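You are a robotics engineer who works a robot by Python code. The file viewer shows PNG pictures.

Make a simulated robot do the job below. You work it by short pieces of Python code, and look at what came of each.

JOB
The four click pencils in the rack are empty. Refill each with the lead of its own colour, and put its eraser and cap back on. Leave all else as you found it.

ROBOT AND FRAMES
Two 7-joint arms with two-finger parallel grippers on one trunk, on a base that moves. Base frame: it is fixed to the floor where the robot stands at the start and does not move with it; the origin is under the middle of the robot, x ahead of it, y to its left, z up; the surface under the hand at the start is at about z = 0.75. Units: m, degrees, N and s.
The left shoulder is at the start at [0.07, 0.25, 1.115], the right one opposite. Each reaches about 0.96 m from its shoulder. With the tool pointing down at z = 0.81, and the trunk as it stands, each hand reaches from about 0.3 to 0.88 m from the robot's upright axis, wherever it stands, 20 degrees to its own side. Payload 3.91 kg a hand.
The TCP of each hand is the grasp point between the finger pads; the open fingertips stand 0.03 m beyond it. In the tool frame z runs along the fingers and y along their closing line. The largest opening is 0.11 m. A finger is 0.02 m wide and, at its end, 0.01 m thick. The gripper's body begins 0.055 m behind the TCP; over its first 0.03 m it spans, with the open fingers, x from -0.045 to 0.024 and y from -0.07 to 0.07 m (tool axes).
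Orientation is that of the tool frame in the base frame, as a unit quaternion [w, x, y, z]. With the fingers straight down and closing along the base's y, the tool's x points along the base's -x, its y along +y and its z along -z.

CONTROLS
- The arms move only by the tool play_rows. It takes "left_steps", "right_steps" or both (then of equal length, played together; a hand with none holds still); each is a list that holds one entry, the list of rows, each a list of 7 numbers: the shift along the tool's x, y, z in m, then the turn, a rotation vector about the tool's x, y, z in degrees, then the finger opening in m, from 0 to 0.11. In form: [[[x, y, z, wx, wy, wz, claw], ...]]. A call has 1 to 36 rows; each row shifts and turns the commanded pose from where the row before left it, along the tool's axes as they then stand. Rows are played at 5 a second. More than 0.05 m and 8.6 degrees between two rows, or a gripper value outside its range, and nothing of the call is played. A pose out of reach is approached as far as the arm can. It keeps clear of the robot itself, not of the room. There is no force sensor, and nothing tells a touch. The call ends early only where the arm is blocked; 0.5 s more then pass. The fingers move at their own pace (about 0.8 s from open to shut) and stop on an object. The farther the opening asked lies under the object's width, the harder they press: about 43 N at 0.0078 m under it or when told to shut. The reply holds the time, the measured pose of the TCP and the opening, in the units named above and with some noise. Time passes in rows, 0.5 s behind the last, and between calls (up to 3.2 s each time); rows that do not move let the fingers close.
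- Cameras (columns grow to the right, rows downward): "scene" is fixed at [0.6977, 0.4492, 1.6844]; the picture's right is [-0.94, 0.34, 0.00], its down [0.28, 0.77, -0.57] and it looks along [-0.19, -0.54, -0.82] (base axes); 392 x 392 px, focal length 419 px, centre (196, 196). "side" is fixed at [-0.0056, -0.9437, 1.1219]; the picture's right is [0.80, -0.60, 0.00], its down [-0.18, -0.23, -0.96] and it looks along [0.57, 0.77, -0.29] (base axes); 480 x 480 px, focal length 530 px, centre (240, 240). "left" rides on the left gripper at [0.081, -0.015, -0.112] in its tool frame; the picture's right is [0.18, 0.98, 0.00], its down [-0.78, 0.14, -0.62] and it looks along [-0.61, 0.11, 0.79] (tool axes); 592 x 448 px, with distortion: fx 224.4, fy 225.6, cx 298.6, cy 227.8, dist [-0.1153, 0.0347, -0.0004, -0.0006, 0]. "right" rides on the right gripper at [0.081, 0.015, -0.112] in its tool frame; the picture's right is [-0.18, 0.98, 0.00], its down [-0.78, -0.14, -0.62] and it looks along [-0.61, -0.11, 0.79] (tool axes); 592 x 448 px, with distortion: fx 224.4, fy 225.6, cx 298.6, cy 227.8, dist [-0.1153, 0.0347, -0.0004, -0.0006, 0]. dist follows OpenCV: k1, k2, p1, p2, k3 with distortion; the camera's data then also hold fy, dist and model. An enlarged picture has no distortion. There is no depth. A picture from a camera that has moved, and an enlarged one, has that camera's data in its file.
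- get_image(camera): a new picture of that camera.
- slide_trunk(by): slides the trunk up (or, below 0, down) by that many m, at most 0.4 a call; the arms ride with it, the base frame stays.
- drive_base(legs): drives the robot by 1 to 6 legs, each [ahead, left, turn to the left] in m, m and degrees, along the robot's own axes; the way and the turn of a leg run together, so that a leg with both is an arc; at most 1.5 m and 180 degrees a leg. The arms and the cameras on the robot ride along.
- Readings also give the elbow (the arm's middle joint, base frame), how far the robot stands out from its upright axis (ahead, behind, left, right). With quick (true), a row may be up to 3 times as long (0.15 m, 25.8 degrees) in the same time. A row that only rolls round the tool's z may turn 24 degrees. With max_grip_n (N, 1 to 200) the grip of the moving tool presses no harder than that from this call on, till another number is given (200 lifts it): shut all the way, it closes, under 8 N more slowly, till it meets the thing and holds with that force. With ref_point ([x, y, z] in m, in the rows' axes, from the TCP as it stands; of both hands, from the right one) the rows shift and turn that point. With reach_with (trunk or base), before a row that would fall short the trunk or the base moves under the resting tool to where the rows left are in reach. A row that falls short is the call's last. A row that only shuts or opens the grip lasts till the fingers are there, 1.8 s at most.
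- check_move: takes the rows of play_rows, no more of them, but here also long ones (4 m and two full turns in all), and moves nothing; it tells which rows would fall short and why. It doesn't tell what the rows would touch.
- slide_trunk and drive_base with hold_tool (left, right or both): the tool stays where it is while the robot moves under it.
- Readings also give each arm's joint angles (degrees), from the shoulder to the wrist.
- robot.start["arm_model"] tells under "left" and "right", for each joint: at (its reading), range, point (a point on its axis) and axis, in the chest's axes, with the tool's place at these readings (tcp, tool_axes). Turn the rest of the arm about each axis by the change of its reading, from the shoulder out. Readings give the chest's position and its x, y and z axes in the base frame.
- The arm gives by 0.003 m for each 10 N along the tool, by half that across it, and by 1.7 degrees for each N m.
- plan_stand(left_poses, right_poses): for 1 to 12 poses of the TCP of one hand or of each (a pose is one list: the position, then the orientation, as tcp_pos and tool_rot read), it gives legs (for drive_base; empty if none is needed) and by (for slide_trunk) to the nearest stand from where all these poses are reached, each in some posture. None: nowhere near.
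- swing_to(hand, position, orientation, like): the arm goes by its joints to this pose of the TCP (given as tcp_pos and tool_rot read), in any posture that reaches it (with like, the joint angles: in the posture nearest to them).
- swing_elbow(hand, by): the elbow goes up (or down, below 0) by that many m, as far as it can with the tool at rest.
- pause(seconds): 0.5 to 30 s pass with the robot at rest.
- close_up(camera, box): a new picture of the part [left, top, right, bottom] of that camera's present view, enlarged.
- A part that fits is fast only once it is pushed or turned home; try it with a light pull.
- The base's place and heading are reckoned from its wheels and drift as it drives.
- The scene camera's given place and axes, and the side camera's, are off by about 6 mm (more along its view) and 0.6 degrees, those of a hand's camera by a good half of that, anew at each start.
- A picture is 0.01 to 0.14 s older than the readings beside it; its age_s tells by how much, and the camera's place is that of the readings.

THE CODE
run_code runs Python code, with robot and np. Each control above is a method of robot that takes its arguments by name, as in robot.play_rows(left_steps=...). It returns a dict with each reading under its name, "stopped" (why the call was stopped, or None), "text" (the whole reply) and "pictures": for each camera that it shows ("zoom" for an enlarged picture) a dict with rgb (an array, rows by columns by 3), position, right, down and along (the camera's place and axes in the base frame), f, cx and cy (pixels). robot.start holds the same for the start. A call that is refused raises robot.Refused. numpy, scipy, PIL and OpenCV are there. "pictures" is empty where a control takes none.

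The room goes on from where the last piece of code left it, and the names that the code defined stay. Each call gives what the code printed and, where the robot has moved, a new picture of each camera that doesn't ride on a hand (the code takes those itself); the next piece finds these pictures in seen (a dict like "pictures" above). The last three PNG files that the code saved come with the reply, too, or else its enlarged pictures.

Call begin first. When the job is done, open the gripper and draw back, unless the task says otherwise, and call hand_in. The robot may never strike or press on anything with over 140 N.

Request:
begin()

```text
The code runs in /workdir/runs/start0.
time_s: 0.0
left_tcp_pos: [0.5683, 0.3152, 1.1064]
left_tool_rot: [-0.002, 0.0, 1.0, 0.0]
left_gripper_width: 0.1097
left_joint angles: [93.1, 51.9, -66.4, 98.9, 96.3, -115.2, 48.8]
left_elbow: [0.3285, 0.5521, 1.138]
right_tcp_pos: [0.4622, -0.1935, 1.1036]
right_tool_rot: [-0.001, -0.001, 1.0, -0.001]
right_gripper_width: 0.1099
right_joint angles: [91.6, 44.0, -61.5, 118.2, -74.1, 115.2, -102.0]
right_elbow: [0.3714, -0.5144, 1.1345]
trunk travel left (down, up): [-0.55, 0.39]
robot x, y, heading: [0.003, 0.0059, -0.2]
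stands out: [0.627, 0.29, 0.637, 0.596]
chest position: [0.0042, 0.0012, 1.1144]
chest axes: [[1.0, 0.0, -0.0038], [0.0, 1.0, -0.0003], [0.0038, 0.0003, 1.0]]
at 0 s; pictures: scene, side
```

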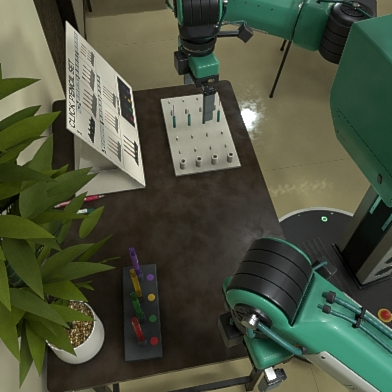

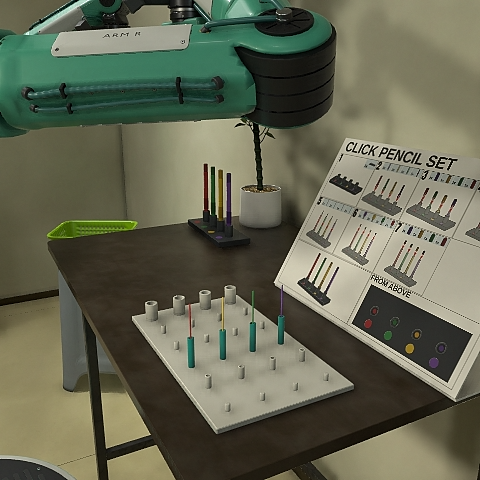

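```python
from PIL import Image
import cv2, json
def save(p,name,scale=1):
    im=Image.fromarray(p['rgb'])
    if scale!=1: im=im.resize((int(im.width*scale),int(im.height*scale)),Image.LANCZOS)
    im.save(name)
print(robot.start.keys())
print(robot.start['text'])
print(robot.start['arm_model'])
r=robot.close_up(camera='side',box=[270,130,480,410]); print(r['text']); save(r['pictures']['zoom'],'a.png')
print({k:v for k,v in r['pictures']['zoom'].items() if k!='rgb'}, r['pictures']['zoom']['rgb'].shape)
r=robot.close_up(camera='side',box=[120,260,360,440]); save(r['pictures']['zoom'],'b.png')
r=robot.close_up(camera='side',box=[170,150,270,250]); save(r['pictures']['zoom'],'c.png')
```

```text
dict_keys(['stopped', 'text', 'time_s', 'left_tcp_pos', 'left_tool_rot', 'left_gripper_width', 'left_joint angles', 'left_elbow', 'right_tcp_pos', 'right_tool_rot', 'right_gripper_width', 'right_joint angles', 'right_elbow', 'trunk travel left (down, up)', 'robot x, y, heading', 'stands out', 'chest position', 'chest axes', 'pictures', 'arm_model'])
time_s: 0.0
left_tcp_pos: [0.5683, 0.3152, 1.1064]
left_tool_rot: [-0.002, 0.0, 1.0, 0.0]
left_gripper_width: 0.1097
left_joint angles: [93.1, 51.9, -66.4, 98.9, 96.3, -115.2, 48.8]
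left_elbow: [0.3285, 0.5521, 1.138]
right_tcp_pos: [0.4622, -0.1935, 1.1036]
right_tool_rot: [-0.001, -0.001, 1.0, -0.001]
right_gripper_width: 0.1099
right_joint angles: [91.6, 44.0, -61.5, 118.2, -74.1, 115.2, -102.0]
right_elbow: [0.3714, -0.5144, 1.1345]
trunk travel left (down, up): [-0.55, 0.39]
robot x, y, heading: [0.003, 0.0059, -0.2]
stands out: [0.627, 0.29, 0.637, 0.596]
chest position: [0.0042, 0.0012, 1.1144]
chest axes: [[1.0, 0.0, -0.0038], [0.0, 1.0, -0.0003], [0.0038, 0.0003, 1.0]]
{'left': {'at': [93.08, 51.88, -66.41, 98.92, 96.27, -115.24, 48.83], 'range': [[-66.0, 170.0], [-23.0, 147.0], [-147.0, 147.0], [2.0, 144.0], [-164.0, 164.0], [-115.0, 115.0], [-172.0, 172.0]], 'point': [[0.0657, 0.174, 0.0006], [0.0657, 0.2496, 0.0007], [0.1397, 0.3441, 0.005], [0.3262, 0.553, 0.0238], [0.4107, 0.4862, 0.0768], [0.5598, 0.3149, 0.185], [0.5602, 0.3149, 0.13]], 'axis': [[0.0, -1.0, -0.0003], [-0.0575, -0.0003, 0.9983], [-0.6162, -0.7867, -0.0358], [0.3671, -0.2468, -0.8968], [-0.5928, 0.681, -0.43], [-0.7526, -0.6584, -0.0052], [-0.0065, -0.0004, 1.0]], 'slides': [False, False, False, False, False, False, False], 'tcp': [0.5611, 0.3149, -0.005], 'tool_axes': [[-1.0, -0.0001, -0.0065], [-0.0001, 1.0, 0.0004], [0.0065, 0.0004, -1.0]]}, 'right': {'at': [91.58, 43.98, -61.51, 118.17, -74.11, 115.17, -101.99], 'range': [[-66.0, 170.0], [-23.0, 147.0], [-147.0, 147.0], [2.0, 144.0], [-164.0, 164.0], [-115.0, 115.0], [-172.0, 172.0]], 'point': [[0.0657, -0.1748, 0.0005], [0.0657, -0.2504, 0.0005], [0.152, -0.3337, 0.0032], [0.3653, -0.5155, 0.0194], [0.4055, -0.4169, 0.075], [0.4521, -0.1942, 0.1823], [0.4524, -0.1942, 0.1273]], 'axis': [[0.0, -1.0, -0.0003], [0.0313, 0.0003, -0.9995], [0.7192, -0.6944, 0.0223], [-0.3586, -0.3435, 0.868], [0.185, 0.8852, 0.4268], [-0.9782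, 0.2076, -0.0065], [0.0067, 0.0002, -1.0]], 'slides': [False, False, False, False, False, False, False], 'tcp': [0.4534, -0.1942, -0.0077], 'tool_axes': [[-1.0, -0.0001, -0.0067], [-0.0001, 1.0, 0.0002], [0.0067, 0.0002, -1.0]]}}
1.71 times; it has an f, cx and cy of its own
{'position': array([-0.0056, -0.9437,  1.1219]), 'right': array([ 0.801 , -0.5986,  0.    ]), 'down': array([-0.1751, -0.2343, -0.9563]), 'along': array([ 0.5724,  0.766 , -0.2925]), 'f': 908.0, 'cx': 68.6, 'cy': 188.6, 'age_s': 0.044} (480, 480, 3)
at 0 s; pictures: a.png, b.png, c.png
```

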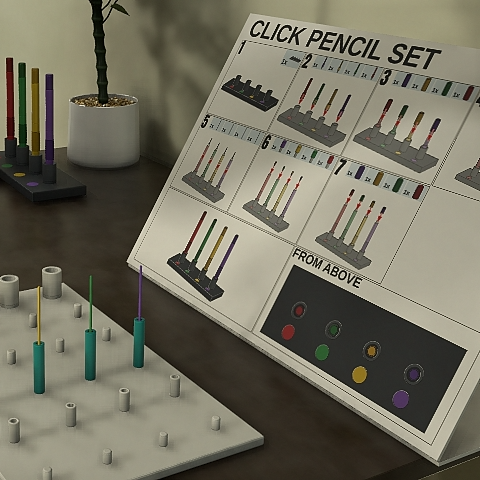

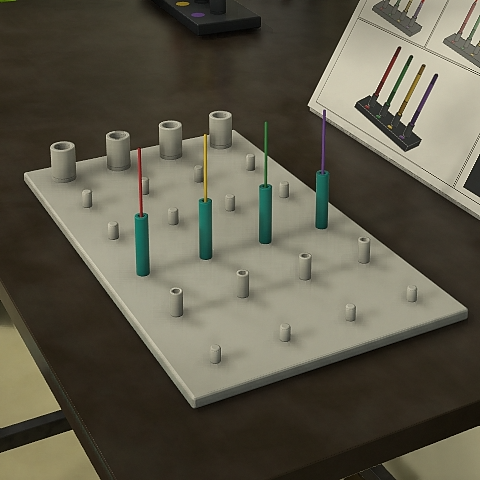

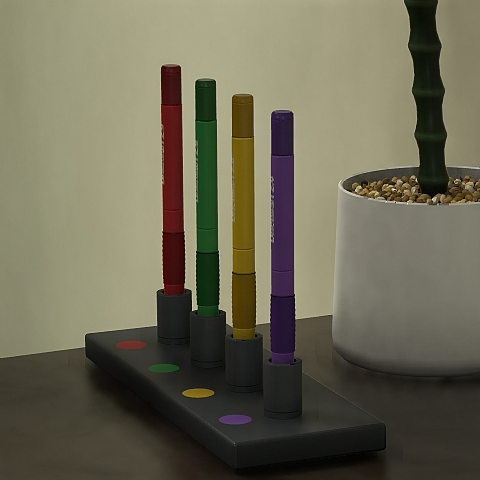

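```python
r=robot.close_up(camera='side',box=[320,140,410,230]); save(r['pictures']['zoom'],'a.png',2)
r=robot.close_up(camera='side',box=[390,150,480,240]); save(r['pictures']['zoom'],'b.png',2)
r=robot.close_up(camera='side',box=[295,190,455,310]); save(r['pictures']['zoom'],'c.png',2)
```

```text
at 0 s; pictures: a.png, b.png, c.png
```

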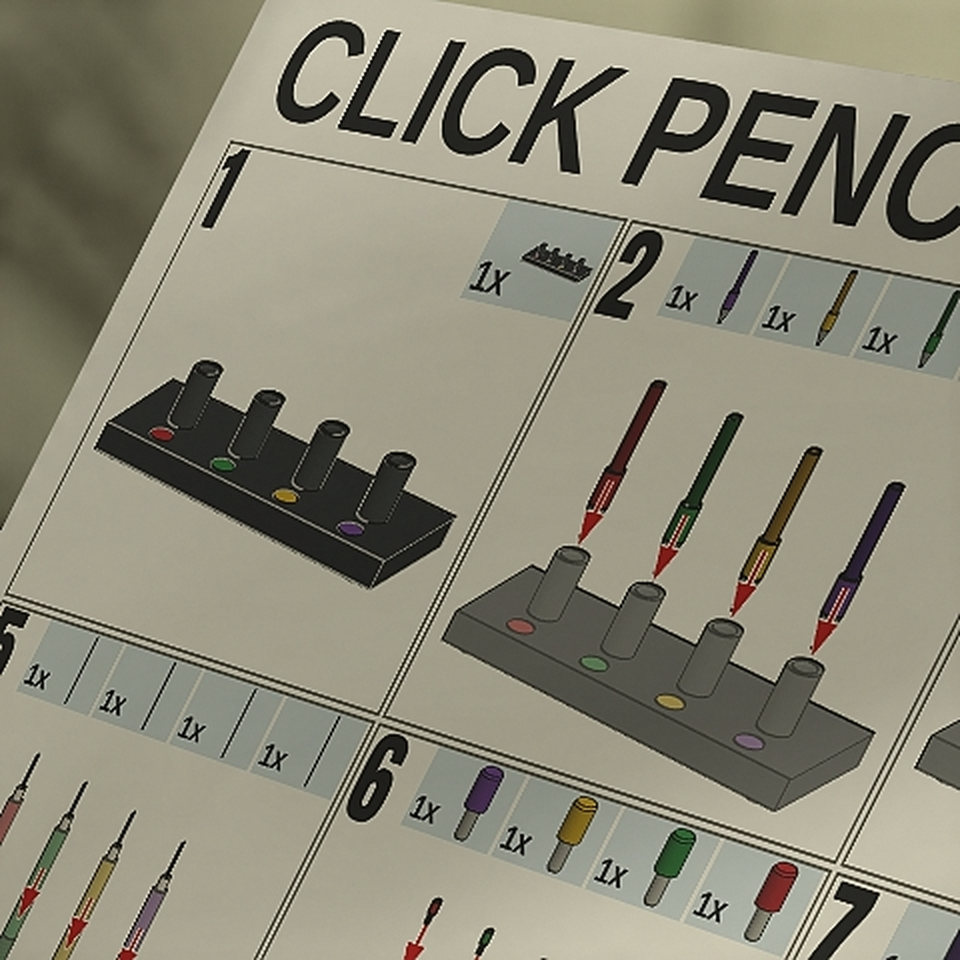

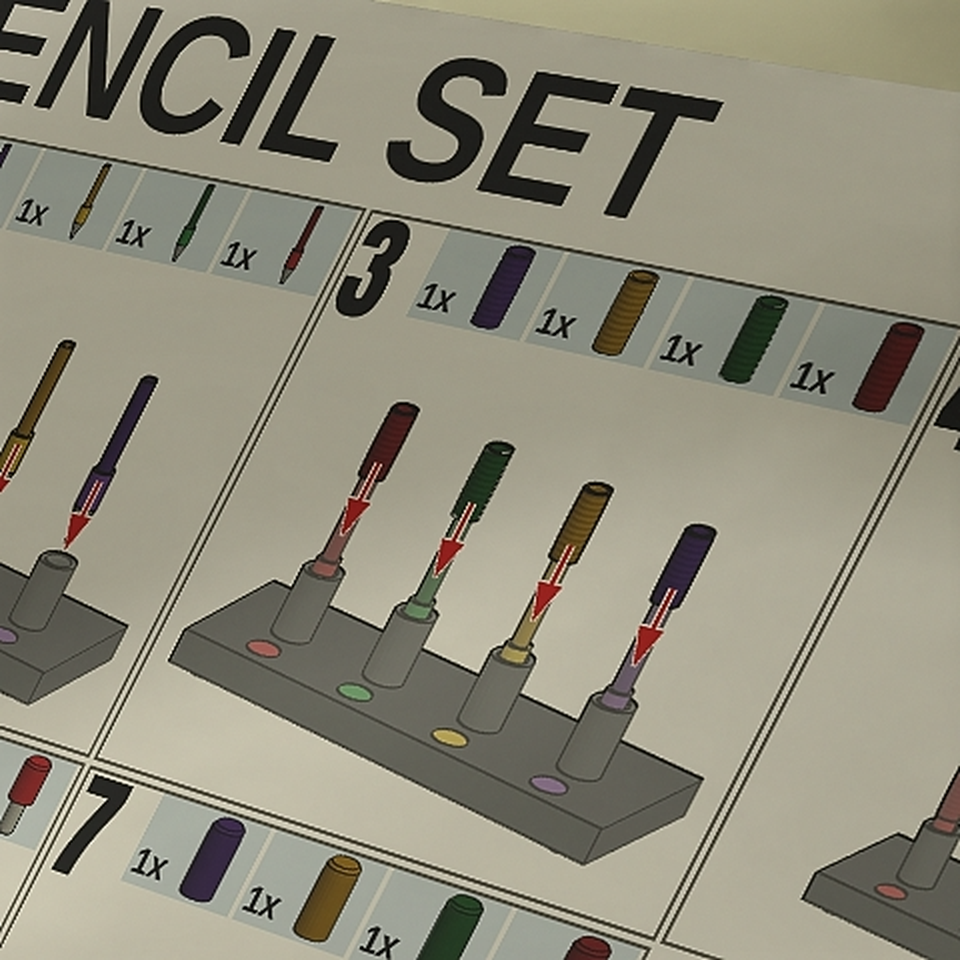

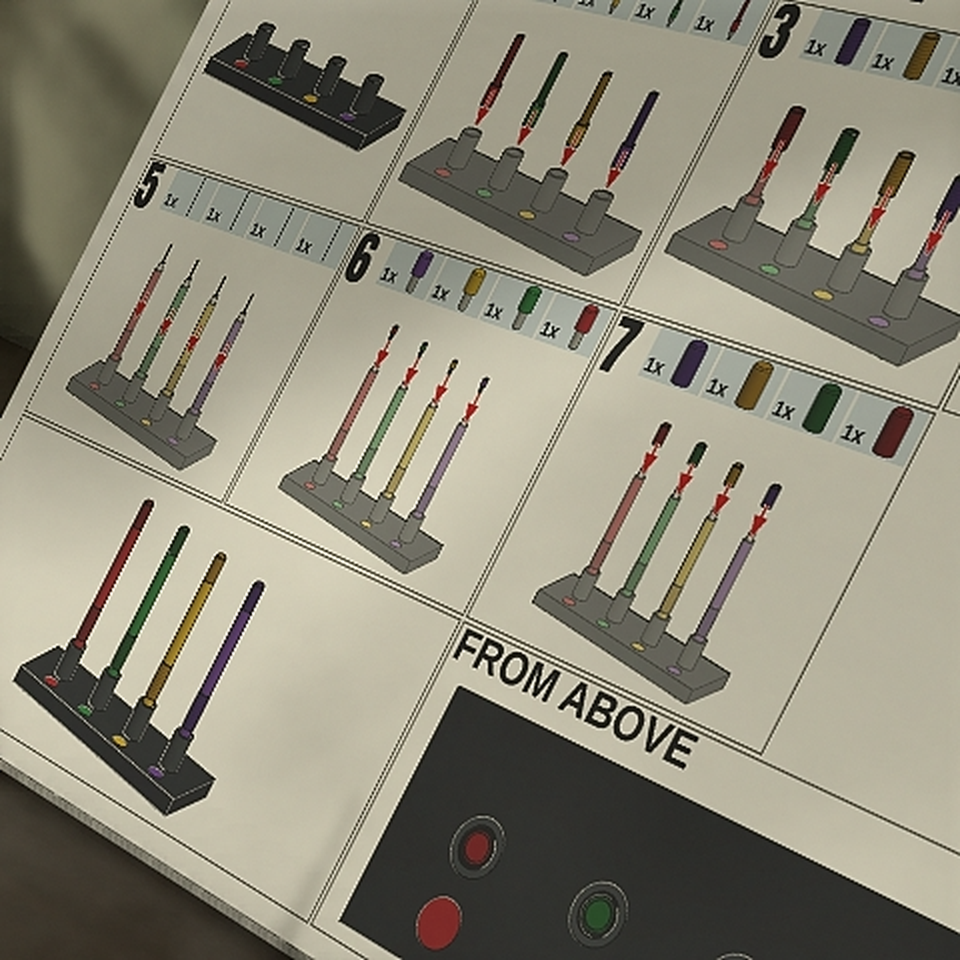

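```python
r=robot.get_image(camera='left'); print(r['text']); pl=r['pictures']['left']; save(pl,'a.png',1.5)
print({k:v for k,v in pl.items() if k!='rgb'})
r=robot.get_image(camera='right'); pr=r['pictures']['right']; save(pr,'b.png',1.5)
r=robot.get_image(camera='scene'); save(r['pictures']['scene'],'c.png',2)
```

```text
taken
{'position': array([0.4875, 0.3012, 1.2173]), 'right': array([-1.778e-01,  9.841e-01,  3.000e-04]), 'down': array([0.777 , 0.1402, 0.6137]), 'along': array([ 0.6039,  0.1093, -0.7895]), 'f': 224.4, 'cx': 298.6, 'cy': 227.8, 'fy': 225.6, 'dist': array([-0.1153,  0.0347, -0.0004, -0.0006,  0.    ]), 'model': 'radial', 'age_s': 0.022}
at 0 s; pictures: a.png, b.png, c.png
```

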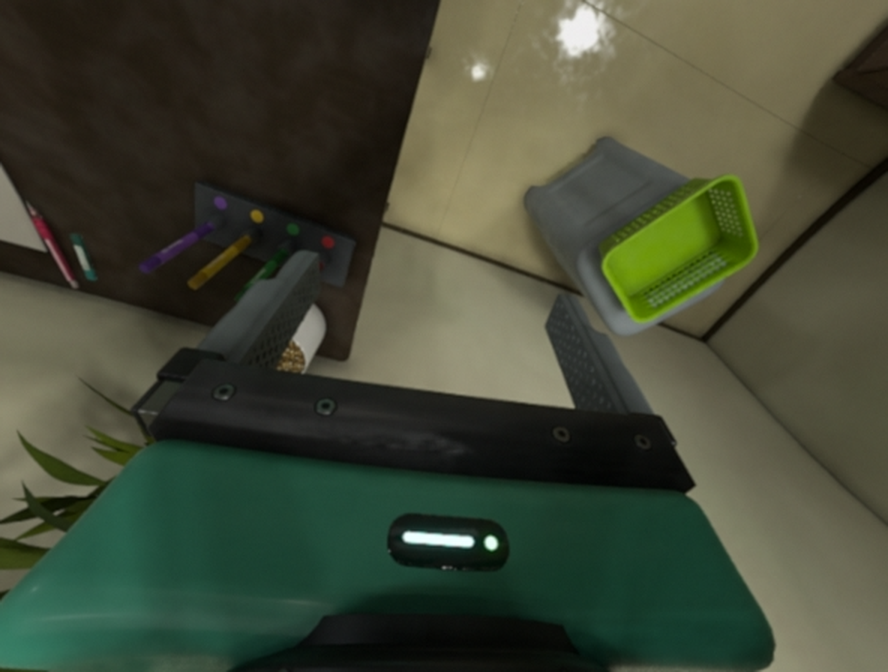

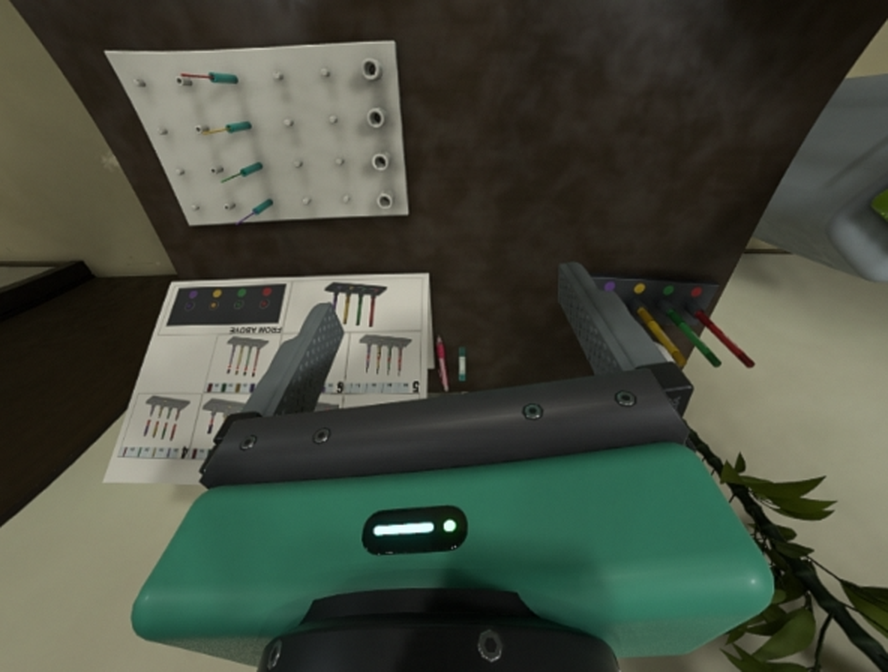

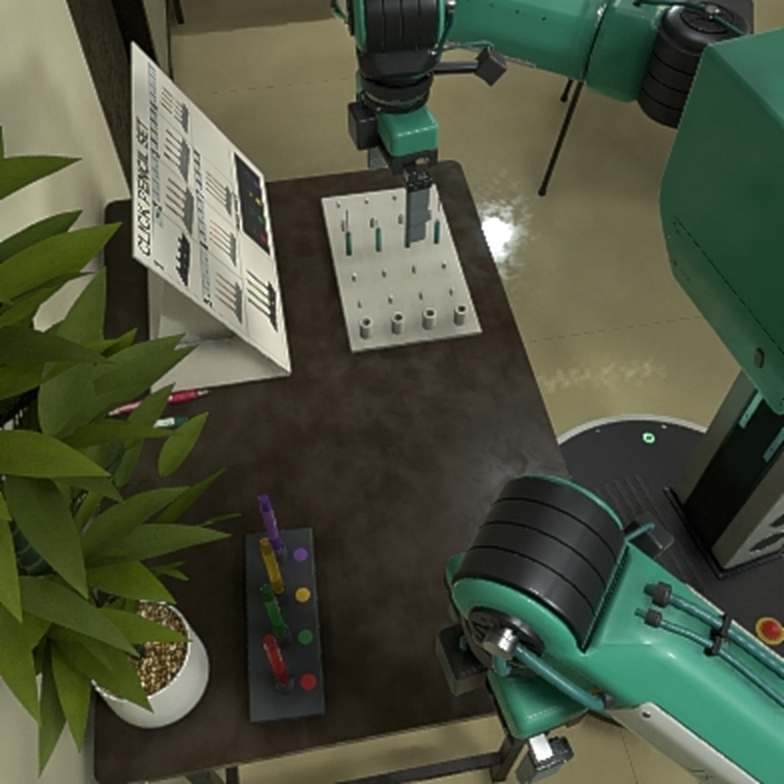

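```python
from scipy.spatial.transform import Rotation as Rot
def q2R(q): return Rot.from_quat([q[1],q[2],q[3],q[0]]).as_matrix()
def R2q(R):
    q=Rot.from_matrix(R).as_quat(); return [q[3],q[0],q[1],q[2]]
def camR(p): return np.stack([p['right'],p['down'],p['along']],1)
def ray(p,uv):
    fx=p['f']; fy=p.get('fy',fx)
    if p.get('dist') is not None and np.any(p['dist']):
        K=np.array([[fx,0,p['cx']],[0,fy,p['cy']],[0,0,1]])
        x,y=cv2.undistortPoints(np.array([[uv]],float),K,np.array(p['dist']))[0,0]
    else:
        x=(uv[0]-p['cx'])/fx; y=(uv[1]-p['cy'])/fy
    d=camR(p)@np.array([x,y,1.]); return np.array(p['position']),d/np.linalg.norm(d)
def proj(p,X):
    X=np.atleast_2d(X); c=(X-np.array(p['position']))@camR(p)
    x=c[:,0]/c[:,2]; y=c[:,1]/c[:,2]
    if p.get('dist') is not None:
        k1,k2,p1,p2,k3=p['dist']; r2=x*x+y*y; s=1+k1*r2+k2*r2**2+k3*r2**3
        x,y=x*s+2*p1*x*y+p2*(r2+2*x*x), y*s+p1*(r2+2*y*y)+2*p2*x*y
    return np.squeeze(np.stack([x*p['f']+p['cx'],y*p.get('fy',p['f'])+p['cy']],1))
def atz(p,uv,z):
    o,d=ray(p,uv); return o+d*(z-o[2])/d[2]
def tri(rays):
    A=np.zeros((3,3)); b=np.zeros(3)
    for o,d in rays:
        M=np.eye(3)-np.outer(d,d); A+=M; b+=M@o
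    X=np.linalg.solve(A,b)
    return X,[float(np.linalg.norm(np.cross(X-o,d))) for o,d in rays]
np.set_printoptions(precision=4,suppress=True,linewidth=150)
sc=robot.start['pictures']['scene']; sd=robot.start['pictures']['side']
for n,a,b,c in [('red top',(134,319),(205.7,163.7),(750/1.5,364/1.5)),('green',(133,294),(212.7,166.7),(716/1.5,363/1.5)),('purple',(131.5,248),(228.7,173.2),None)]:
    print(n,tri([ray(sc,a),ray(sd,b)]))
for n,a,b in [('trayNL',(240.5,166),(132,316)),('trayFR',(160.5,99),(354,384)),]:
    print(n,tri([ray(sc,a),ray(sd,b)]))
for n,uv in [('red lead',(183,76)),('purple lead',(238,222))]:
    pass
print('red lead top',tri([ray(pr,(183/1.5,76/1.5)),ray(sd,(190,304))]))
print('red holder bot',tri([ray(pr,(234/1.5,78/1.5)),ray(sd,(191,367))]))
print('purple lead top',tri([ray(pr,(238/1.5,222/1.5)),ray(sd,(282.3,285))]))
print('purple holder bot',tri([ray(pr,(270/1.5,203/1.5)),ray(sd,(281,344))]))
print('cap peg 1',tri([ray(pr,(139/1.5,82/1.5)),ray(sd,(227.5,404))]))
print('er sock 1',tri([ray(pr,(181/1.5,80/1.5)),ray(sd,(208.5,375))]))
print('pot',atz(sc,(80,340),0.75),atz(sc,(76,329),0.83))
print('card corner',atz(sc,(145,187),0.75))
print('table', atz(sc,(50,391),0.75),atz(sc,(231,81),0.75),atz(sc,(52,101),0.75),atz(sc,(283,235),0.75))
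```

```text
red top (array([0.7175, 0.166 , 0.9172]), [0.0007016405172558555, 0.0007016405172558275])
green (array([0.7065, 0.1181, 0.9169]), [0.000909164220818284, 0.0009091642208181466])
purple (array([0.684 , 0.0205, 0.917 ]), [0.0007633216262981814, 0.0007633216262981679])
trayNL (array([ 0.3214, -0.219 ,  0.7571]), [0.0012234181080365812, 0.0012234181080366252])
trayFR (array([ 0.4555, -0.5644,  0.7565]), [2.0689510575388366e-05, 2.0689510575304672e-05])
red lead top (array([ 0.3163, -0.411 ,  0.848 ]), [0.0025404449746535937, 0.0025404449746534497])
red holder bot (array([ 0.3147, -0.4116,  0.7585]), [0.0025746027609781195, 0.0025746027609780575])
purple lead top (array([ 0.4506, -0.4321,  0.8482]), [0.0007213811615160284, 0.0007213811615158837])
purple holder bot (array([ 0.452 , -0.4341,  0.7588]), [0.0030883927857927843, 0.0030883927857926164])
cap peg 1 (array([ 0.2987, -0.5159,  0.7657]), [0.0020188258615936806, 0.0020188258615936876])
er sock 1 (array([ 0.3074, -0.463 ,  0.7741]), [0.0015967021644862768, 0.001596702164486331])
pot [0.8462 0.109  0.75  ] [0.837  0.1134 0.83  ]
card corner [ 0.5982 -0.2452  0.75  ]
table [0.9237 0.1908 0.75  ] [ 0.2035 -0.576   0.75  ] [ 0.788  -0.6815  0.75  ] [0.3072 0.0215 0.75  ]
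at 0 s; pictures: none, as the robot has not moved
```

```python
L=[]
for i in range(6):
    r=robot.pause(seconds=0.5); L.append(r['right_tcp_pos']+r['right_tool_rot']+[r['right_gripper_width']]+list(r['right_joint angles']))
print(np.array(L)); print(r['text'])
def Rdown(yaw,tilt=0):
    return Rot.from_euler('z',yaw,degrees=True).as_matrix()@np.diag([-1.,1,-1])
P=[]
for p in [(0.7175,0.166,0.94),(0.7175,0.166,1.04),(0.684,0.02,0.94),(0.2987,-0.516,0.80),(0.435,-0.545,0.80),(0.316,-0.411,0.95),(0.451,-0.433,0.87)]:
    P.append(list(p)+[float(x) for x in R2q(Rdown(0))])
print(robot.plan_stand(right_poses=P))
for i in range(3):
    c=robot.get_image(camera='right')['pictures']['right']; print(c['position'],c['along'],c['right'])
```

```text
[[   0.4621   -0.1937    1.1039   -0.001    -0.001     1.       -0.001     0.1099   91.6      44.      -61.5     118.1     -74.      115.2
  -102.    ]
 [   0.4621   -0.1937    1.1039   -0.001    -0.001     1.       -0.001     0.1099   91.6      44.      -61.5     118.1     -74.      115.2
  -102.    ]
 [   0.4621   -0.1937    1.1039   -0.001    -0.001     1.       -0.001     0.1099   91.6      44.      -61.5     118.1     -74.      115.2
  -102.    ]
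 [   0.4621   -0.1937    1.1039   -0.001    -0.001     1.       -0.001     0.1099   91.6      44.      -61.5     118.1     -74.      115.2
  -102.    ]
 [   0.4621   -0.1937    1.1039   -0.001    -0.001     1.       -0.001     0.1099   91.6      44.      -61.5     118.1     -74.      115.2
  -102.    ]
 [   0.4621   -0.1937    1.1039   -0.001    -0.001     1.       -0.001     0.1099   91.6      44.      -61.5     118.1     -74.      115.2
  -102.    ]]
time_s: 3.1
left_tcp_pos: [0.5683, 0.315, 1.1064]
left_tool_rot: [-0.002, 0.0, 1.0, 0.0]
left_gripper_width: 0.1097
left_joint angles: [93.1, 51.9, -66.4, 98.9, 96.3, -115.3, 48.9]
left_elbow: [0.3285, 0.5521, 1.138]
right_tcp_pos: [0.4621, -0.1937, 1.1039]
right_tool_rot: [-0.001, -0.001, 1.0, -0.001]
right_gripper_width: 0.1099
right_joint angles: [91.6, 44.0, -61.5, 118.1, -74.0, 115.2, -102.0]
right_elbow: [0.3714, -0.5144, 1.1345]
trunk travel left (down, up): [-0.55, 0.39]
robot x, y, heading: [0.003, 0.0059, -0.2]
stands out: [0.627, 0.29, 0.637, 0.596]
chest position: [0.0042, 0.0012, 1.1144]
chest axes: [[1.0, 0.0, -0.0038], [0.0, 1.0, -0.0003], [0.0038, 0.0003, 1.0]]
{'stopped': None, 'text': 'legs: [[0.075, 0.075, 0.0], [0.0, 0.0, 15.0]]\nby: 0.0', 'legs': [[0.075, 0.075, 0.0], [0.0, 0.0, 15.0]], 'by': 0.0, 'pictures': {}}
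[ 0.38   -0.1791  1.2157] [ 0.6042 -0.109  -0.7894] [0.1777 0.984  0.0002]
[ 0.38   -0.1791  1.2157] [ 0.6042 -0.109  -0.7894] [0.1777 0.984  0.0002]
[ 0.38   -0.1791  1.2157] [ 0.6042 -0.109  -0.7894] [0.1777 0.984  0.0002]
at 3 s; pictures: scene, side
```

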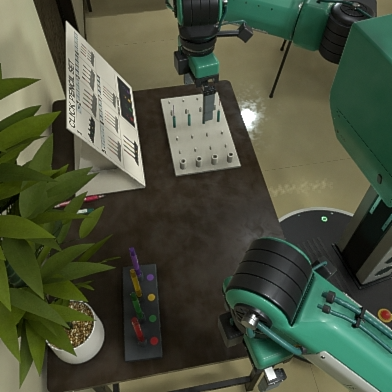

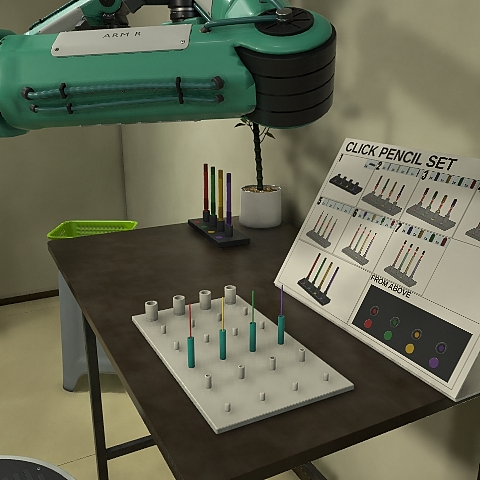

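```python
from scipy.optimize import least_squares
AM=robot.start['arm_model']
def fk(hand,q,chest=None,full=False):
    m=AM[hand]; R=np.eye(3); t=np.zeros(3); pts=[]
    for i in range(7):
        a=np.array(m['axis'][i]); a=a/np.linalg.norm(a); p=np.array(m['point'][i])
        pts.append(R@p+t)
        Ri=Rot.from_rotvec(a*np.radians(q[i]-m['at'][i])).as_matrix()
        t=R@(p-Ri@p)+t; R=R@Ri
    P=R@np.array(m['tcp'])+t; Rt=R@np.array(m['tool_axes']).T
    if chest is not None:
        cp,cR=chest; P=cR@P+cp; Rt=cR@Rt; pts=[cR@x+cp for x in pts]
    return (P,Rt,np.array(pts)) if full else (P,Rt)
def chest_of(r): return np.array(r['chest position']),np.array(r['chest axes']).T
def ik(hand,P,R,q0,chest,w=0.002):
    rg=np.array(AM[hand]['range']); q0=np.clip(np.array(q0,float),rg[:,0]+.1,rg[:,1]-.1)
    def f(q):
        p,Rt=fk(hand,q,chest)
        return np.r_[(p-P)*100,Rot.from_matrix(Rt@R.T).as_rotvec()*30,(q-q0)*w]
    s=least_squares(f,q0,bounds=(rg[:,0],rg[:,1]))
    return s.x,np.linalg.norm(s.fun[:3])/100,np.degrees(np.linalg.norm(s.fun[3:6])/30)
print(fk('right',r['right_joint angles'],chest_of(r)))
TH=-13
for bx,by,dz in [(0.05,0.10,0),(0.05,0.10,0.08)]:
    ch=(np.array([bx,by,1.114+dz]),np.eye(3))
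    for yaw in (TH,TH+90):
        print('stand',bx,by,dz,'yaw',yaw)
        q=r['right_joint angles']
        for p in [(0.7175,0.166,0.94),(0.7175,0.166,1.03),(0.684,0.02,0.94),(0.316,-0.411,0.95),(0.316,-0.411,0.87),(0.451,-0.433,0.87),(0.2987,-0.516,0.80),(0.435,-0.545,0.80)]:
            q,e,ea=ik('right',np.array(p),Rdown(yaw),q,ch); print(p,q.round(0),round(e,4),round(ea,1),fk('right',q,ch,True)[2][3])
for uv in [(115,258),(108,237),(103,209),(112,267)]:
    print(uv,[atz(sc,uv,z) for z in (1.0,1.1,1.2,1.3)])
```

```text
(array([ 0.4576, -0.1932,  1.1053]), array([[-1.    ,  0.0003,  0.0011],
       [ 0.0003,  1.    ,  0.0003],
       [-0.0011,  0.0003, -1.    ]]))
stand 0.05 0.1 0 yaw -13
(0.7175, 0.166, 0.94) [  86.    2.  -81.   62.  -98.   96. -107.] 0.0 0.0 [ 0.5154 -0.1422  1.0915]
(0.7175, 0.166, 1.03) [  93.    0.  -77.   60.  -94.  103. -108.] 0.0 0.0 [ 0.515  -0.1339  1.1403]
(0.684, 0.02, 0.94) [  84.   23.  -79.   85.  -96.   98. -106.] 0.0 0.0 [ 0.4891 -0.291   1.0794]
(0.316, -0.411, 0.95) [  89.  115.  -84.  136.  -86.   93. -147.] 0.0 0.0 [-0.0374 -0.5205  1.1187]
(0.316, -0.411, 0.87) [  85.  114.  -97.  135.  -97.   80. -146.] 0.0 0.0 [-0.0312 -0.5228  1.1254]
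(0.451, -0.433, 0.87) [  86.   95.  -95.  116.  -94.   82. -145.] 0.0 0.0 [ 0.1037 -0.5507  1.1133]
(0.2987, -0.516, 0.8) [  82.  116. -106.  119.  -98.   68. -163.] 0.0 0.0 [-0.0438 -0.5174  1.1316]
(0.435, -0.545, 0.8) [  84.   97. -104.  101.  -93.   71. -163.] 0.0 0.0 [ 0.0853 -0.5497  1.1126]
stand 0.05 0.1 0 yaw 77
(0.7175, 0.166, 0.94) [  96.    7.  -97.   80.  -90.   82. -172.] 0.0509 13.8 [ 0.5132 -0.1765  1.1559]
(0.7175, 0.166, 1.03) [  97.    7.  -85.   79.  -90.   95. -172.] 0.0577 14.2 [ 0.5123 -0.1763  1.1636]
(0.684, 0.02, 0.94) [ 100.   24. -102.   98.  -90.   81. -172.] 0.0495 13.9 [ 0.4832 -0.298   1.1741]
(0.316, -0.411, 0.95) [  46.   81.  -33.  144.  -79.  115. -172.] 0.1477 26.2 [ 0.1807 -0.5437  1.0757]
(0.316, -0.411, 0.87) [ 116.   78. -147.  144. -119.   84. -172.] 0.1406 23.2 [ 0.206  -0.5397  1.1402]
(0.451, -0.433, 0.87) [ 120.   72. -147.  134. -120.   75. -172.] 0.1362 26.8 [ 0.2397 -0.5275  1.1677]
(0.2987, -0.516, 0.8) [ -33.  138.  -51.  119. -155.  -11. -163.] 0.0 0.0 [ 0.2844 -0.4274  1.3495]
(0.435, -0.545, 0.8) [ -50.  147.  -39.  101. -152.  -26. -150.] 0.0 0.0 [ 0.3757 -0.379   1.3159]
stand 0.05 0.1 0.08 yaw -13
(0.7175, 0.166, 0.94) [  80.    2.  -83.   61. -102.   91. -108.] 0.0 0.0 [ 0.5107 -0.1415  1.1292]
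(0.7175, 0.166, 1.03) [  87.    2.  -80.   62.  -98.   97. -107.] 0.0 0.0 [ 0.5157 -0.1415  1.1756]
(0.684, 0.02, 0.94) [  78.   23.  -82.   85. -101.   92. -107.] 0.0 0.0 [ 0.4834 -0.2914  1.1218]
(0.316, -0.411, 0.95) [  77.  114.  -91.  135.  -96.   77. -146.] 0.0 0.0 [-0.0261 -0.5235  1.2273]
(0.316, -0.411, 0.87) [  72.  109. -103.  131. -106.   65. -142.] 0.0 0.0 [ 0.0077 -0.5349  1.2241]
(0.451, -0.433, 0.87) [  76.   91.  -98.  113.  -99.   70. -144.] 0.0 0.0 [ 0.1243 -0.5508  1.1894]
(0.2987, -0.516, 0.8) [  70.  108. -111.  113. -101.   51. -159.] 0.0 0.0 [ 0.0118 -0.5361  1.2237]
(0.435, -0.545, 0.8) [  74.   92. -107.   96.  -93.   58. -162.] 0.0 0.0 [ 0.1211 -0.5508  1.187 ]
stand 0.05 0.1 0.08 yaw 77
(0.7175, 0.166, 0.94) [  95.    5. -108.   79.  -90.   71. -172.] 0.0465 13.4 [ 0.5147 -0.1642  1.2263]
(0.7175, 0.166, 1.03) [  96.    7.  -96.   80.  -90.   84. -172.] 0.0515 13.8 [ 0.513  -0.1772  1.2368]
(0.684, 0.02, 0.94) [ 103.   20. -119.   97.  -90.   64. -172.] 0.0423 13.0 [ 0.4886 -0.2732  1.2738]
(0.316, -0.411, 0.95) [ 116.   78. -147.  144. -119.   84. -172.] 0.1406 23.2 [ 0.206  -0.5397  1.2202]
(0.316, -0.411, 0.87) [  98.   83. -147.  142. -142.   74. -172.] 0.1217 19.7 [ 0.1763 -0.5462  1.1862]
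(0.451, -0.433, 0.87) [ 106.   73. -147.  126. -133.   63. -172.] 0.1157 24.4 [ 0.245  -0.529   1.2139]
(0.2987, -0.516, 0.8) [ -44.  129.  -42.  113. -150.   -4. -170.] 0.0 0.0 [ 0.2906 -0.4715  1.3578]
(0.435, -0.545, 0.8) [ -61.  142.  -31.   96. -146.  -21. -155.] 0.0 0.0 [ 0.3944 -0.404   1.3302]
(115, 258) [array([0.7194, 0.0761, 1.    ]), array([0.7162, 0.1306, 1.1   ]), array([0.713 , 0.1851, 1.2   ]), array([0.7099, 0.2396, 1.3   ])]
(108, 237) [array([0.7215, 0.0291, 1.    ]), array([0.718 , 0.0905, 1.1   ]), array([0.7146, 0.1519, 1.2   ]), array([0.7111, 0.2133, 1.3   ])]
(103, 209) [array([ 0.7167, -0.0357,  1.    ]), array([0.7139, 0.0352, 1.1   ]), array([0.7111, 0.106 , 1.2   ]), array([0.7084, 0.1769, 1.3   ])]
(112, 267) [array([0.7286, 0.0917, 1.    ]), array([0.724 , 0.1439, 1.1   ]), array([0.7195, 0.1962, 1.2   ]), array([0.715 , 0.2484, 1.3   ])]
at 3 s; pictures: none, as the robot has not moved
```

```python
ST={'r':r}
CLAW={'left':0.11,'right':0.11}
def upd(r):
    if 'right_tcp_pos' in r: ST['r']=r
    if r.get('stopped'): print('STOPPED:',r['stopped'])
    return r
def pose(hand):
    r=ST['r']; return np.array(r[hand+'_tcp_pos']),q2R(r[hand+'_tool_rot'])
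def joints(hand): return np.array(ST['r'][hand+'_joint angles'])
def width(hand): return ST['r'][hand+'_gripper_width']
def mkrows(P0,R0,P1,R1,claw,v=0.03,w=6.0,ease=True,nmin=1):
    d=np.linalg.norm(P1-P0); rv=Rot.from_matrix(R0.T@R1).as_rotvec(); a=np.degrees(np.linalg.norm(rv))
    n=max(nmin,int(np.ceil(max(d/v,a/w)-1e-9)))
    if ease and n>=2:
        wts=np.r_[0.35,0.7,np.ones(max(n-1,1)),0.7,0.35]
    else: wts=np.ones(n)
    s=np.r_[0,np.cumsum(wts)/wts.sum()]
    rows=[]
    for i in range(len(wts)):
        Ra=R0@Rot.from_rotvec(rv*s[i]).as_matrix()
        sh=Ra.T@((P1-P0)*(s[i+1]-s[i])); tr=np.degrees(rv*(s[i+1]-s[i]))
        rows.append([float(x) for x in (*sh,*tr,claw)])
    return rows
def play(hand,rows,**kw):
    for i in range(0,len(rows),36):
        r=upd(robot.play_rows(**{hand+'_steps':[rows[i:i+36]]},**kw))
        if r.get('stopped'): print(r['text']); break
    CLAW[hand]=rows[-1][6]
    return r
def moveto(hand,P=None,R=None,claw=None,v=0.03,w=6.0,**kw):
    P0,R0=pose(hand)
    P=P0 if P is None else np.array(P,float); R=R0 if R is None else R
    claw=CLAW[hand] if claw is None else claw
    r=play(hand,mkrows(P0,R0,P,R,claw,v,w),**kw)
    P1,R1=pose(hand)
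    print(hand,'at',P1,'err mm',((P1-P)*1000).round(1),'deg',np.degrees(Rot.from_matrix(R1@R.T).as_rotvec()).round(2),'w',width(hand))
    return r
def check(hand,P,R):
    P0,R0=pose(hand); rows=mkrows(P0,R0,np.array(P,float),R,CLAW[hand],0.045,8,ease=False)
    print(robot.check_move(**{hand+'_steps':[rows]})['text'])
def img(cam): return robot.get_image(camera=cam)['pictures'][cam]
def zoom(cam,box): return robot.close_up(camera=cam,box=[int(round(b)) for b in box])['pictures']['zoom']
r=upd(robot.drive_base(legs=[[0.05,0.10,0]])); print(r['text'])
```

```text
time_s: 4.7
left_tcp_pos: [0.62, 0.415, 1.1044]
left_tool_rot: [-0.003, 0.0, 1.0, -0.001]
left_gripper_width: 0.1097
left_joint angles: [93.1, 51.9, -66.4, 98.9, 96.3, -115.3, 48.8]
left_elbow: [0.382, 0.6545, 1.1368]
right_tcp_pos: [0.5116, -0.092, 1.1033]
right_tool_rot: [-0.001, -0.001, 1.0, -0.001]
right_gripper_width: 0.1099
right_joint angles: [91.6, 43.9, -61.5, 118.1, -74.1, 115.2, -102.0]
right_elbow: [0.4183, -0.4141, 1.1337]
trunk travel left (down, up): [-0.55, 0.39]
robot x, y, heading: [0.0491, 0.0993, -0.4]
stands out: [0.628, 0.29, 0.638, 0.595]
chest position: [0.0549, 0.1035, 1.1152]
chest axes: [[1.0, -0.001, -0.0044], [0.0009, 1.0, -0.0013], [0.0044, 0.0013, 1.0]]
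at 5 s; pictures: scene, side
```

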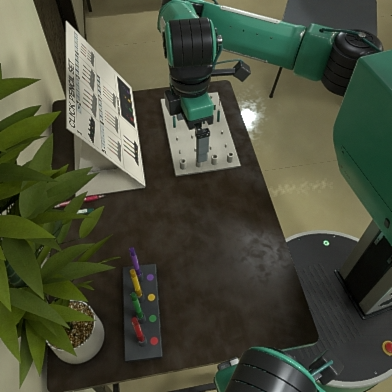

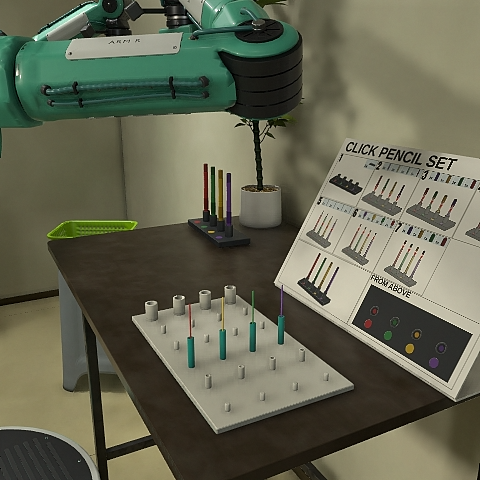

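```python
check('right',(0.39,-0.43,0.97),Rdown(-13))
r=moveto('right',(0.39,-0.43,0.97),Rdown(-13)); print(joints('right'))
p=img('right'); save(p,'a.png',1.5)
z=zoom('side',(170,0,350,250)); save(z,'b.png',1.5)
```

```text
every row is in reach
right at [ 0.3902 -0.4328  0.9688] err mm [ 0.2 -2.8 -1.2] deg [0.47 0.06 0.26] w 0.1099
[  87.1  105.1  -79.4  124.8  -84.6   95.8 -147.2]
at 8 s; pictures: scene, side, a.png, b.png
```

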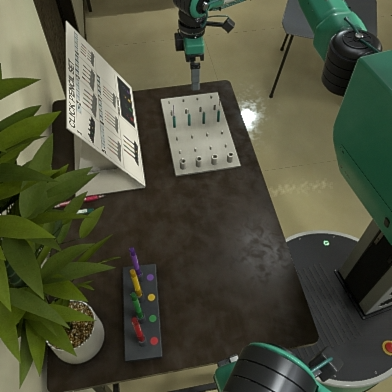

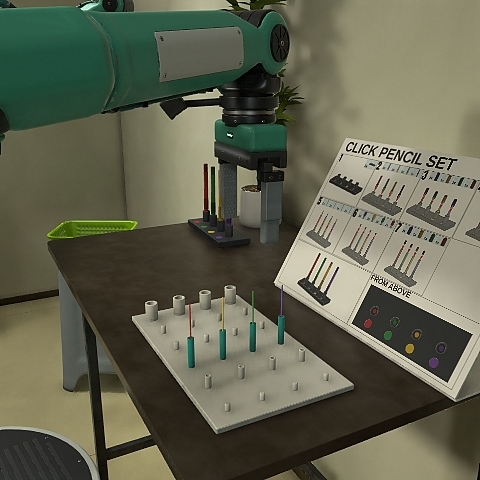

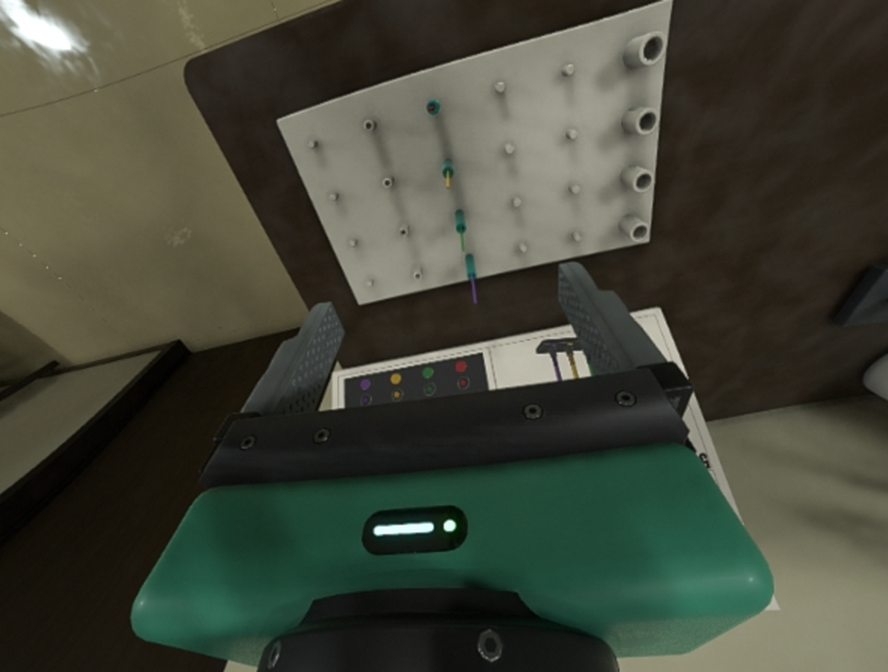

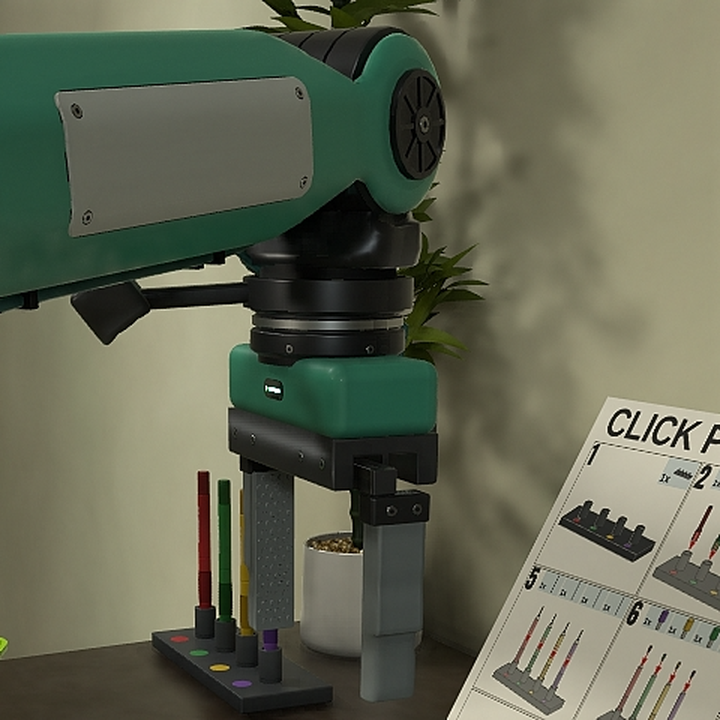

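```python
def Rlev(yaw,pitch):
    u=np.array([np.cos(np.radians(yaw)),np.sin(np.radians(yaw)),0]); Z=np.array([0,0,1.]); p=np.radians(pitch)
    z=u*np.cos(p)-Z*np.sin(p); x=u*np.sin(p)+Z*np.cos(p); return np.stack([x,np.cross(z,x),z],1)
ch=chest_of(ST['r'])
rng=np.random.default_rng(0)
U=np.array([np.cos(np.radians(TH)),np.sin(np.radians(TH)),0]); V=np.array([-U[1],U[0],0]); Z=np.array([0,0,1.])
for P,R in [((0.7175,0.166,0.865)-0.02*U,Rlev(-13,10)),((0.684,0.02,0.865)-0.02*U,Rlev(-13,10)),((0.55,0.2,1.08),Rlev(-13,0))]:
    print(P)
    for q0 in [joints('left'),[60,50,-40,100,0,0,0],[40,60,-20,100,-60,50,0],[40,60,-20,100,100,-50,-100],[60,60,-70,100,100,-50,-100]]:
        q,e,ea=ik('left',np.array(P),R,q0,ch); print('  ',q.round(0),round(e,4),round(ea,1),fk('left',q,ch,True)[2][3])
```

```text
[0.698  0.1705 0.865 ]
   [ 34.  28. -56. 111. 159.  54.  64.] 0.0 0.0 [0.3313 0.5248 0.8223]
   [ 62.  35. -91. 111. -20. -63. -87.] 0.0 0.0 [0.417  0.565  0.9553]
   [   6.  -23.   -0.  110. -164.   40.  -37.] 0.0123 4.6 [0.1752 0.1938 0.7482]
   [  32.   27.  -53.  111.  -21.  -53. -119.] 0.0 0.0 [0.321  0.515  0.8094]
   [ 53.  35. -80. 111. -21. -61. -95.] 0.0 0.0 [0.3931 0.5618 0.913 ]
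[0.6645 0.0245 0.865 ]
   [ 21.  -1. -47. 103. 145.  54.  45.] 0.0 0.0 [0.2742 0.3318 0.7443]
   [ 66.  15. -97. 103. -17. -78. -85.] 0.0 0.0 [0.4744 0.4333 0.9498]
   [   1.  -23.  -14.  103. -164.   25.  -36.] 0.0376 13.7 [0.1435 0.1892 0.7466]
   [  44.   13.  -73.  103.  -27.  -69. -107.] 0.0 0.0 [0.3982 0.422  0.8356]
   [ 65.  15. -96. 103. -17. -77. -86.] 0.0 0.0 [0.4729 0.4337 0.9467]
(0.55, 0.2, 1.08)
   [ 28.  17. -38. 144. 164.  78.  34.] 0.0069 1.3 [0.3168 0.4538 0.7808]
   [ 86.  43. -94. 144.  -7. -89. -89.] 0.0064 0.2 [0.4253 0.606  1.0906]
   [  67.   41.  -75.  144.  -10.  -87. -104.] 0.0064 0.2 [0.4094 0.5987 0.996 ]
   [  52.   36.  -59.  144.  -11.  -84. -117.] 0.0064 0.2 [0.3863 0.5709 0.9136]
   [ 75.  42. -83. 144.  -9. -88. -97.] 0.0064 0.2 [0.4177 0.6048 1.0374]
at 8 s; pictures: none, as the robot has not moved
```

```python
Pt=np.array([0.66,0.45,1.10]); Rt=Rlev(-13,10)
q,e,ea=ik('left',Pt,Rt,[70,45,-85,111,-20,-63,-87],ch); print(q,e,ea)
for s in np.linspace(0,1,7):
    qq=joints('left')*(1-s)+q*s; print(fk('left',qq,ch)[0])
r=upd(robot.swing_to(hand='left',position=list(map(float,Pt)),orientation=[float(x) for x in R2q(Rt)],like=[float(x) for x in q])); print(r['text'])
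save(img('left'),'a.png',1.5)
```

```text
[  85.0097   80.468   -81.1949  125.8195   24.8745  -35.0525 -111.3075] 8.888540560043674e-06 0.0026820946078623875
[0.6148 0.4141 1.1078]
[0.6478 0.4336 1.0849]
[0.6753 0.4545 1.0752]
[0.6925 0.4705 1.0766]
[0.6965 0.4763 1.085 ]
[0.6859 0.4694 1.0947]
[0.66 0.45 1.1 ]
time_s: 12.7
left_tcp_pos: [0.6595, 0.4496, 1.1001]
left_tool_rot: [0.073, 0.76, -0.087, 0.64]
left_gripper_width: 0.1097
left_joint angles: [84.4, 81.0, -79.9, 126.6, 25.3, -35.4, -111.7]
left_elbow: [0.2014, 0.7424, 1.1101]
right_tcp_pos: [0.3878, -0.4332, 0.9701]
right_tool_rot: [-0.001, 0.116, 0.993, 0.003]
right_gripper_width: 0.1099
right_joint angles: [88.2, 104.9, -80.0, 124.8, -84.6, 96.4, -146.5]
right_elbow: [0.0308, -0.5422, 1.1169]
trunk travel left (down, up): [-0.55, 0.39]
robot x, y, heading: [0.049, 0.0991, -0.4]
stands out: [0.654, 0.29, 0.716, 0.71]
chest position: [0.0521, 0.0997, 1.1103]
chest axes: [[1.0, -0.0013, -0.0018], [0.0013, 1.0, 0.0003], [0.0018, -0.0003, 1.0]]
at 13 s; pictures: scene, side, a.png
```

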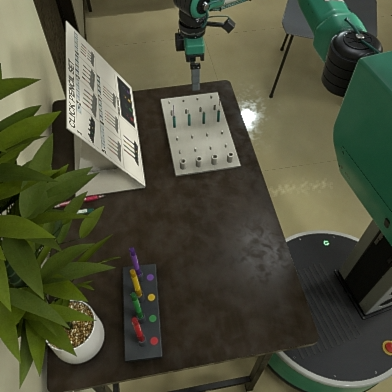

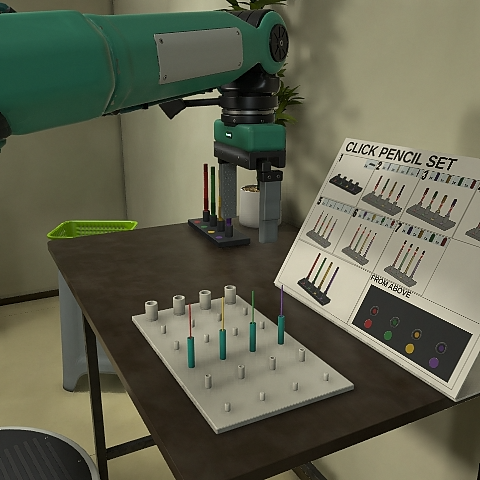

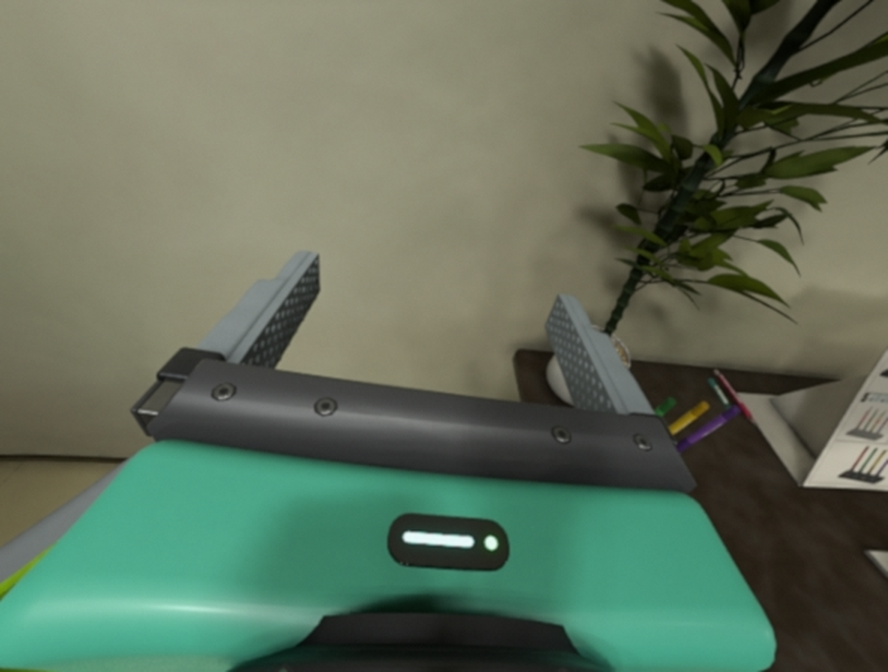

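```python
pl1=img('left')
r=moveto('right',(0.36,-0.20,0.98),Rdown(-13)); print(joints('right'))
z1=zoom('side',(170,0,350,200)); save(z1,'a.png',2)
z2=zoom('scene',(0,130,180,340)); save(z2,'b.png',2)
save(img('right'),'c.png',1.5)
```

```text
right at [ 0.3689 -0.2649  0.9743] err mm [  8.9 -64.9  -5.7] deg [-0.11  0.01 -0.1 ] w 0.1099
[  86.4   90.5  -73.9  144.   -79.9   97.3 -112.9]
at 15 s; pictures: scene, side, a.png, b.png, c.png
```

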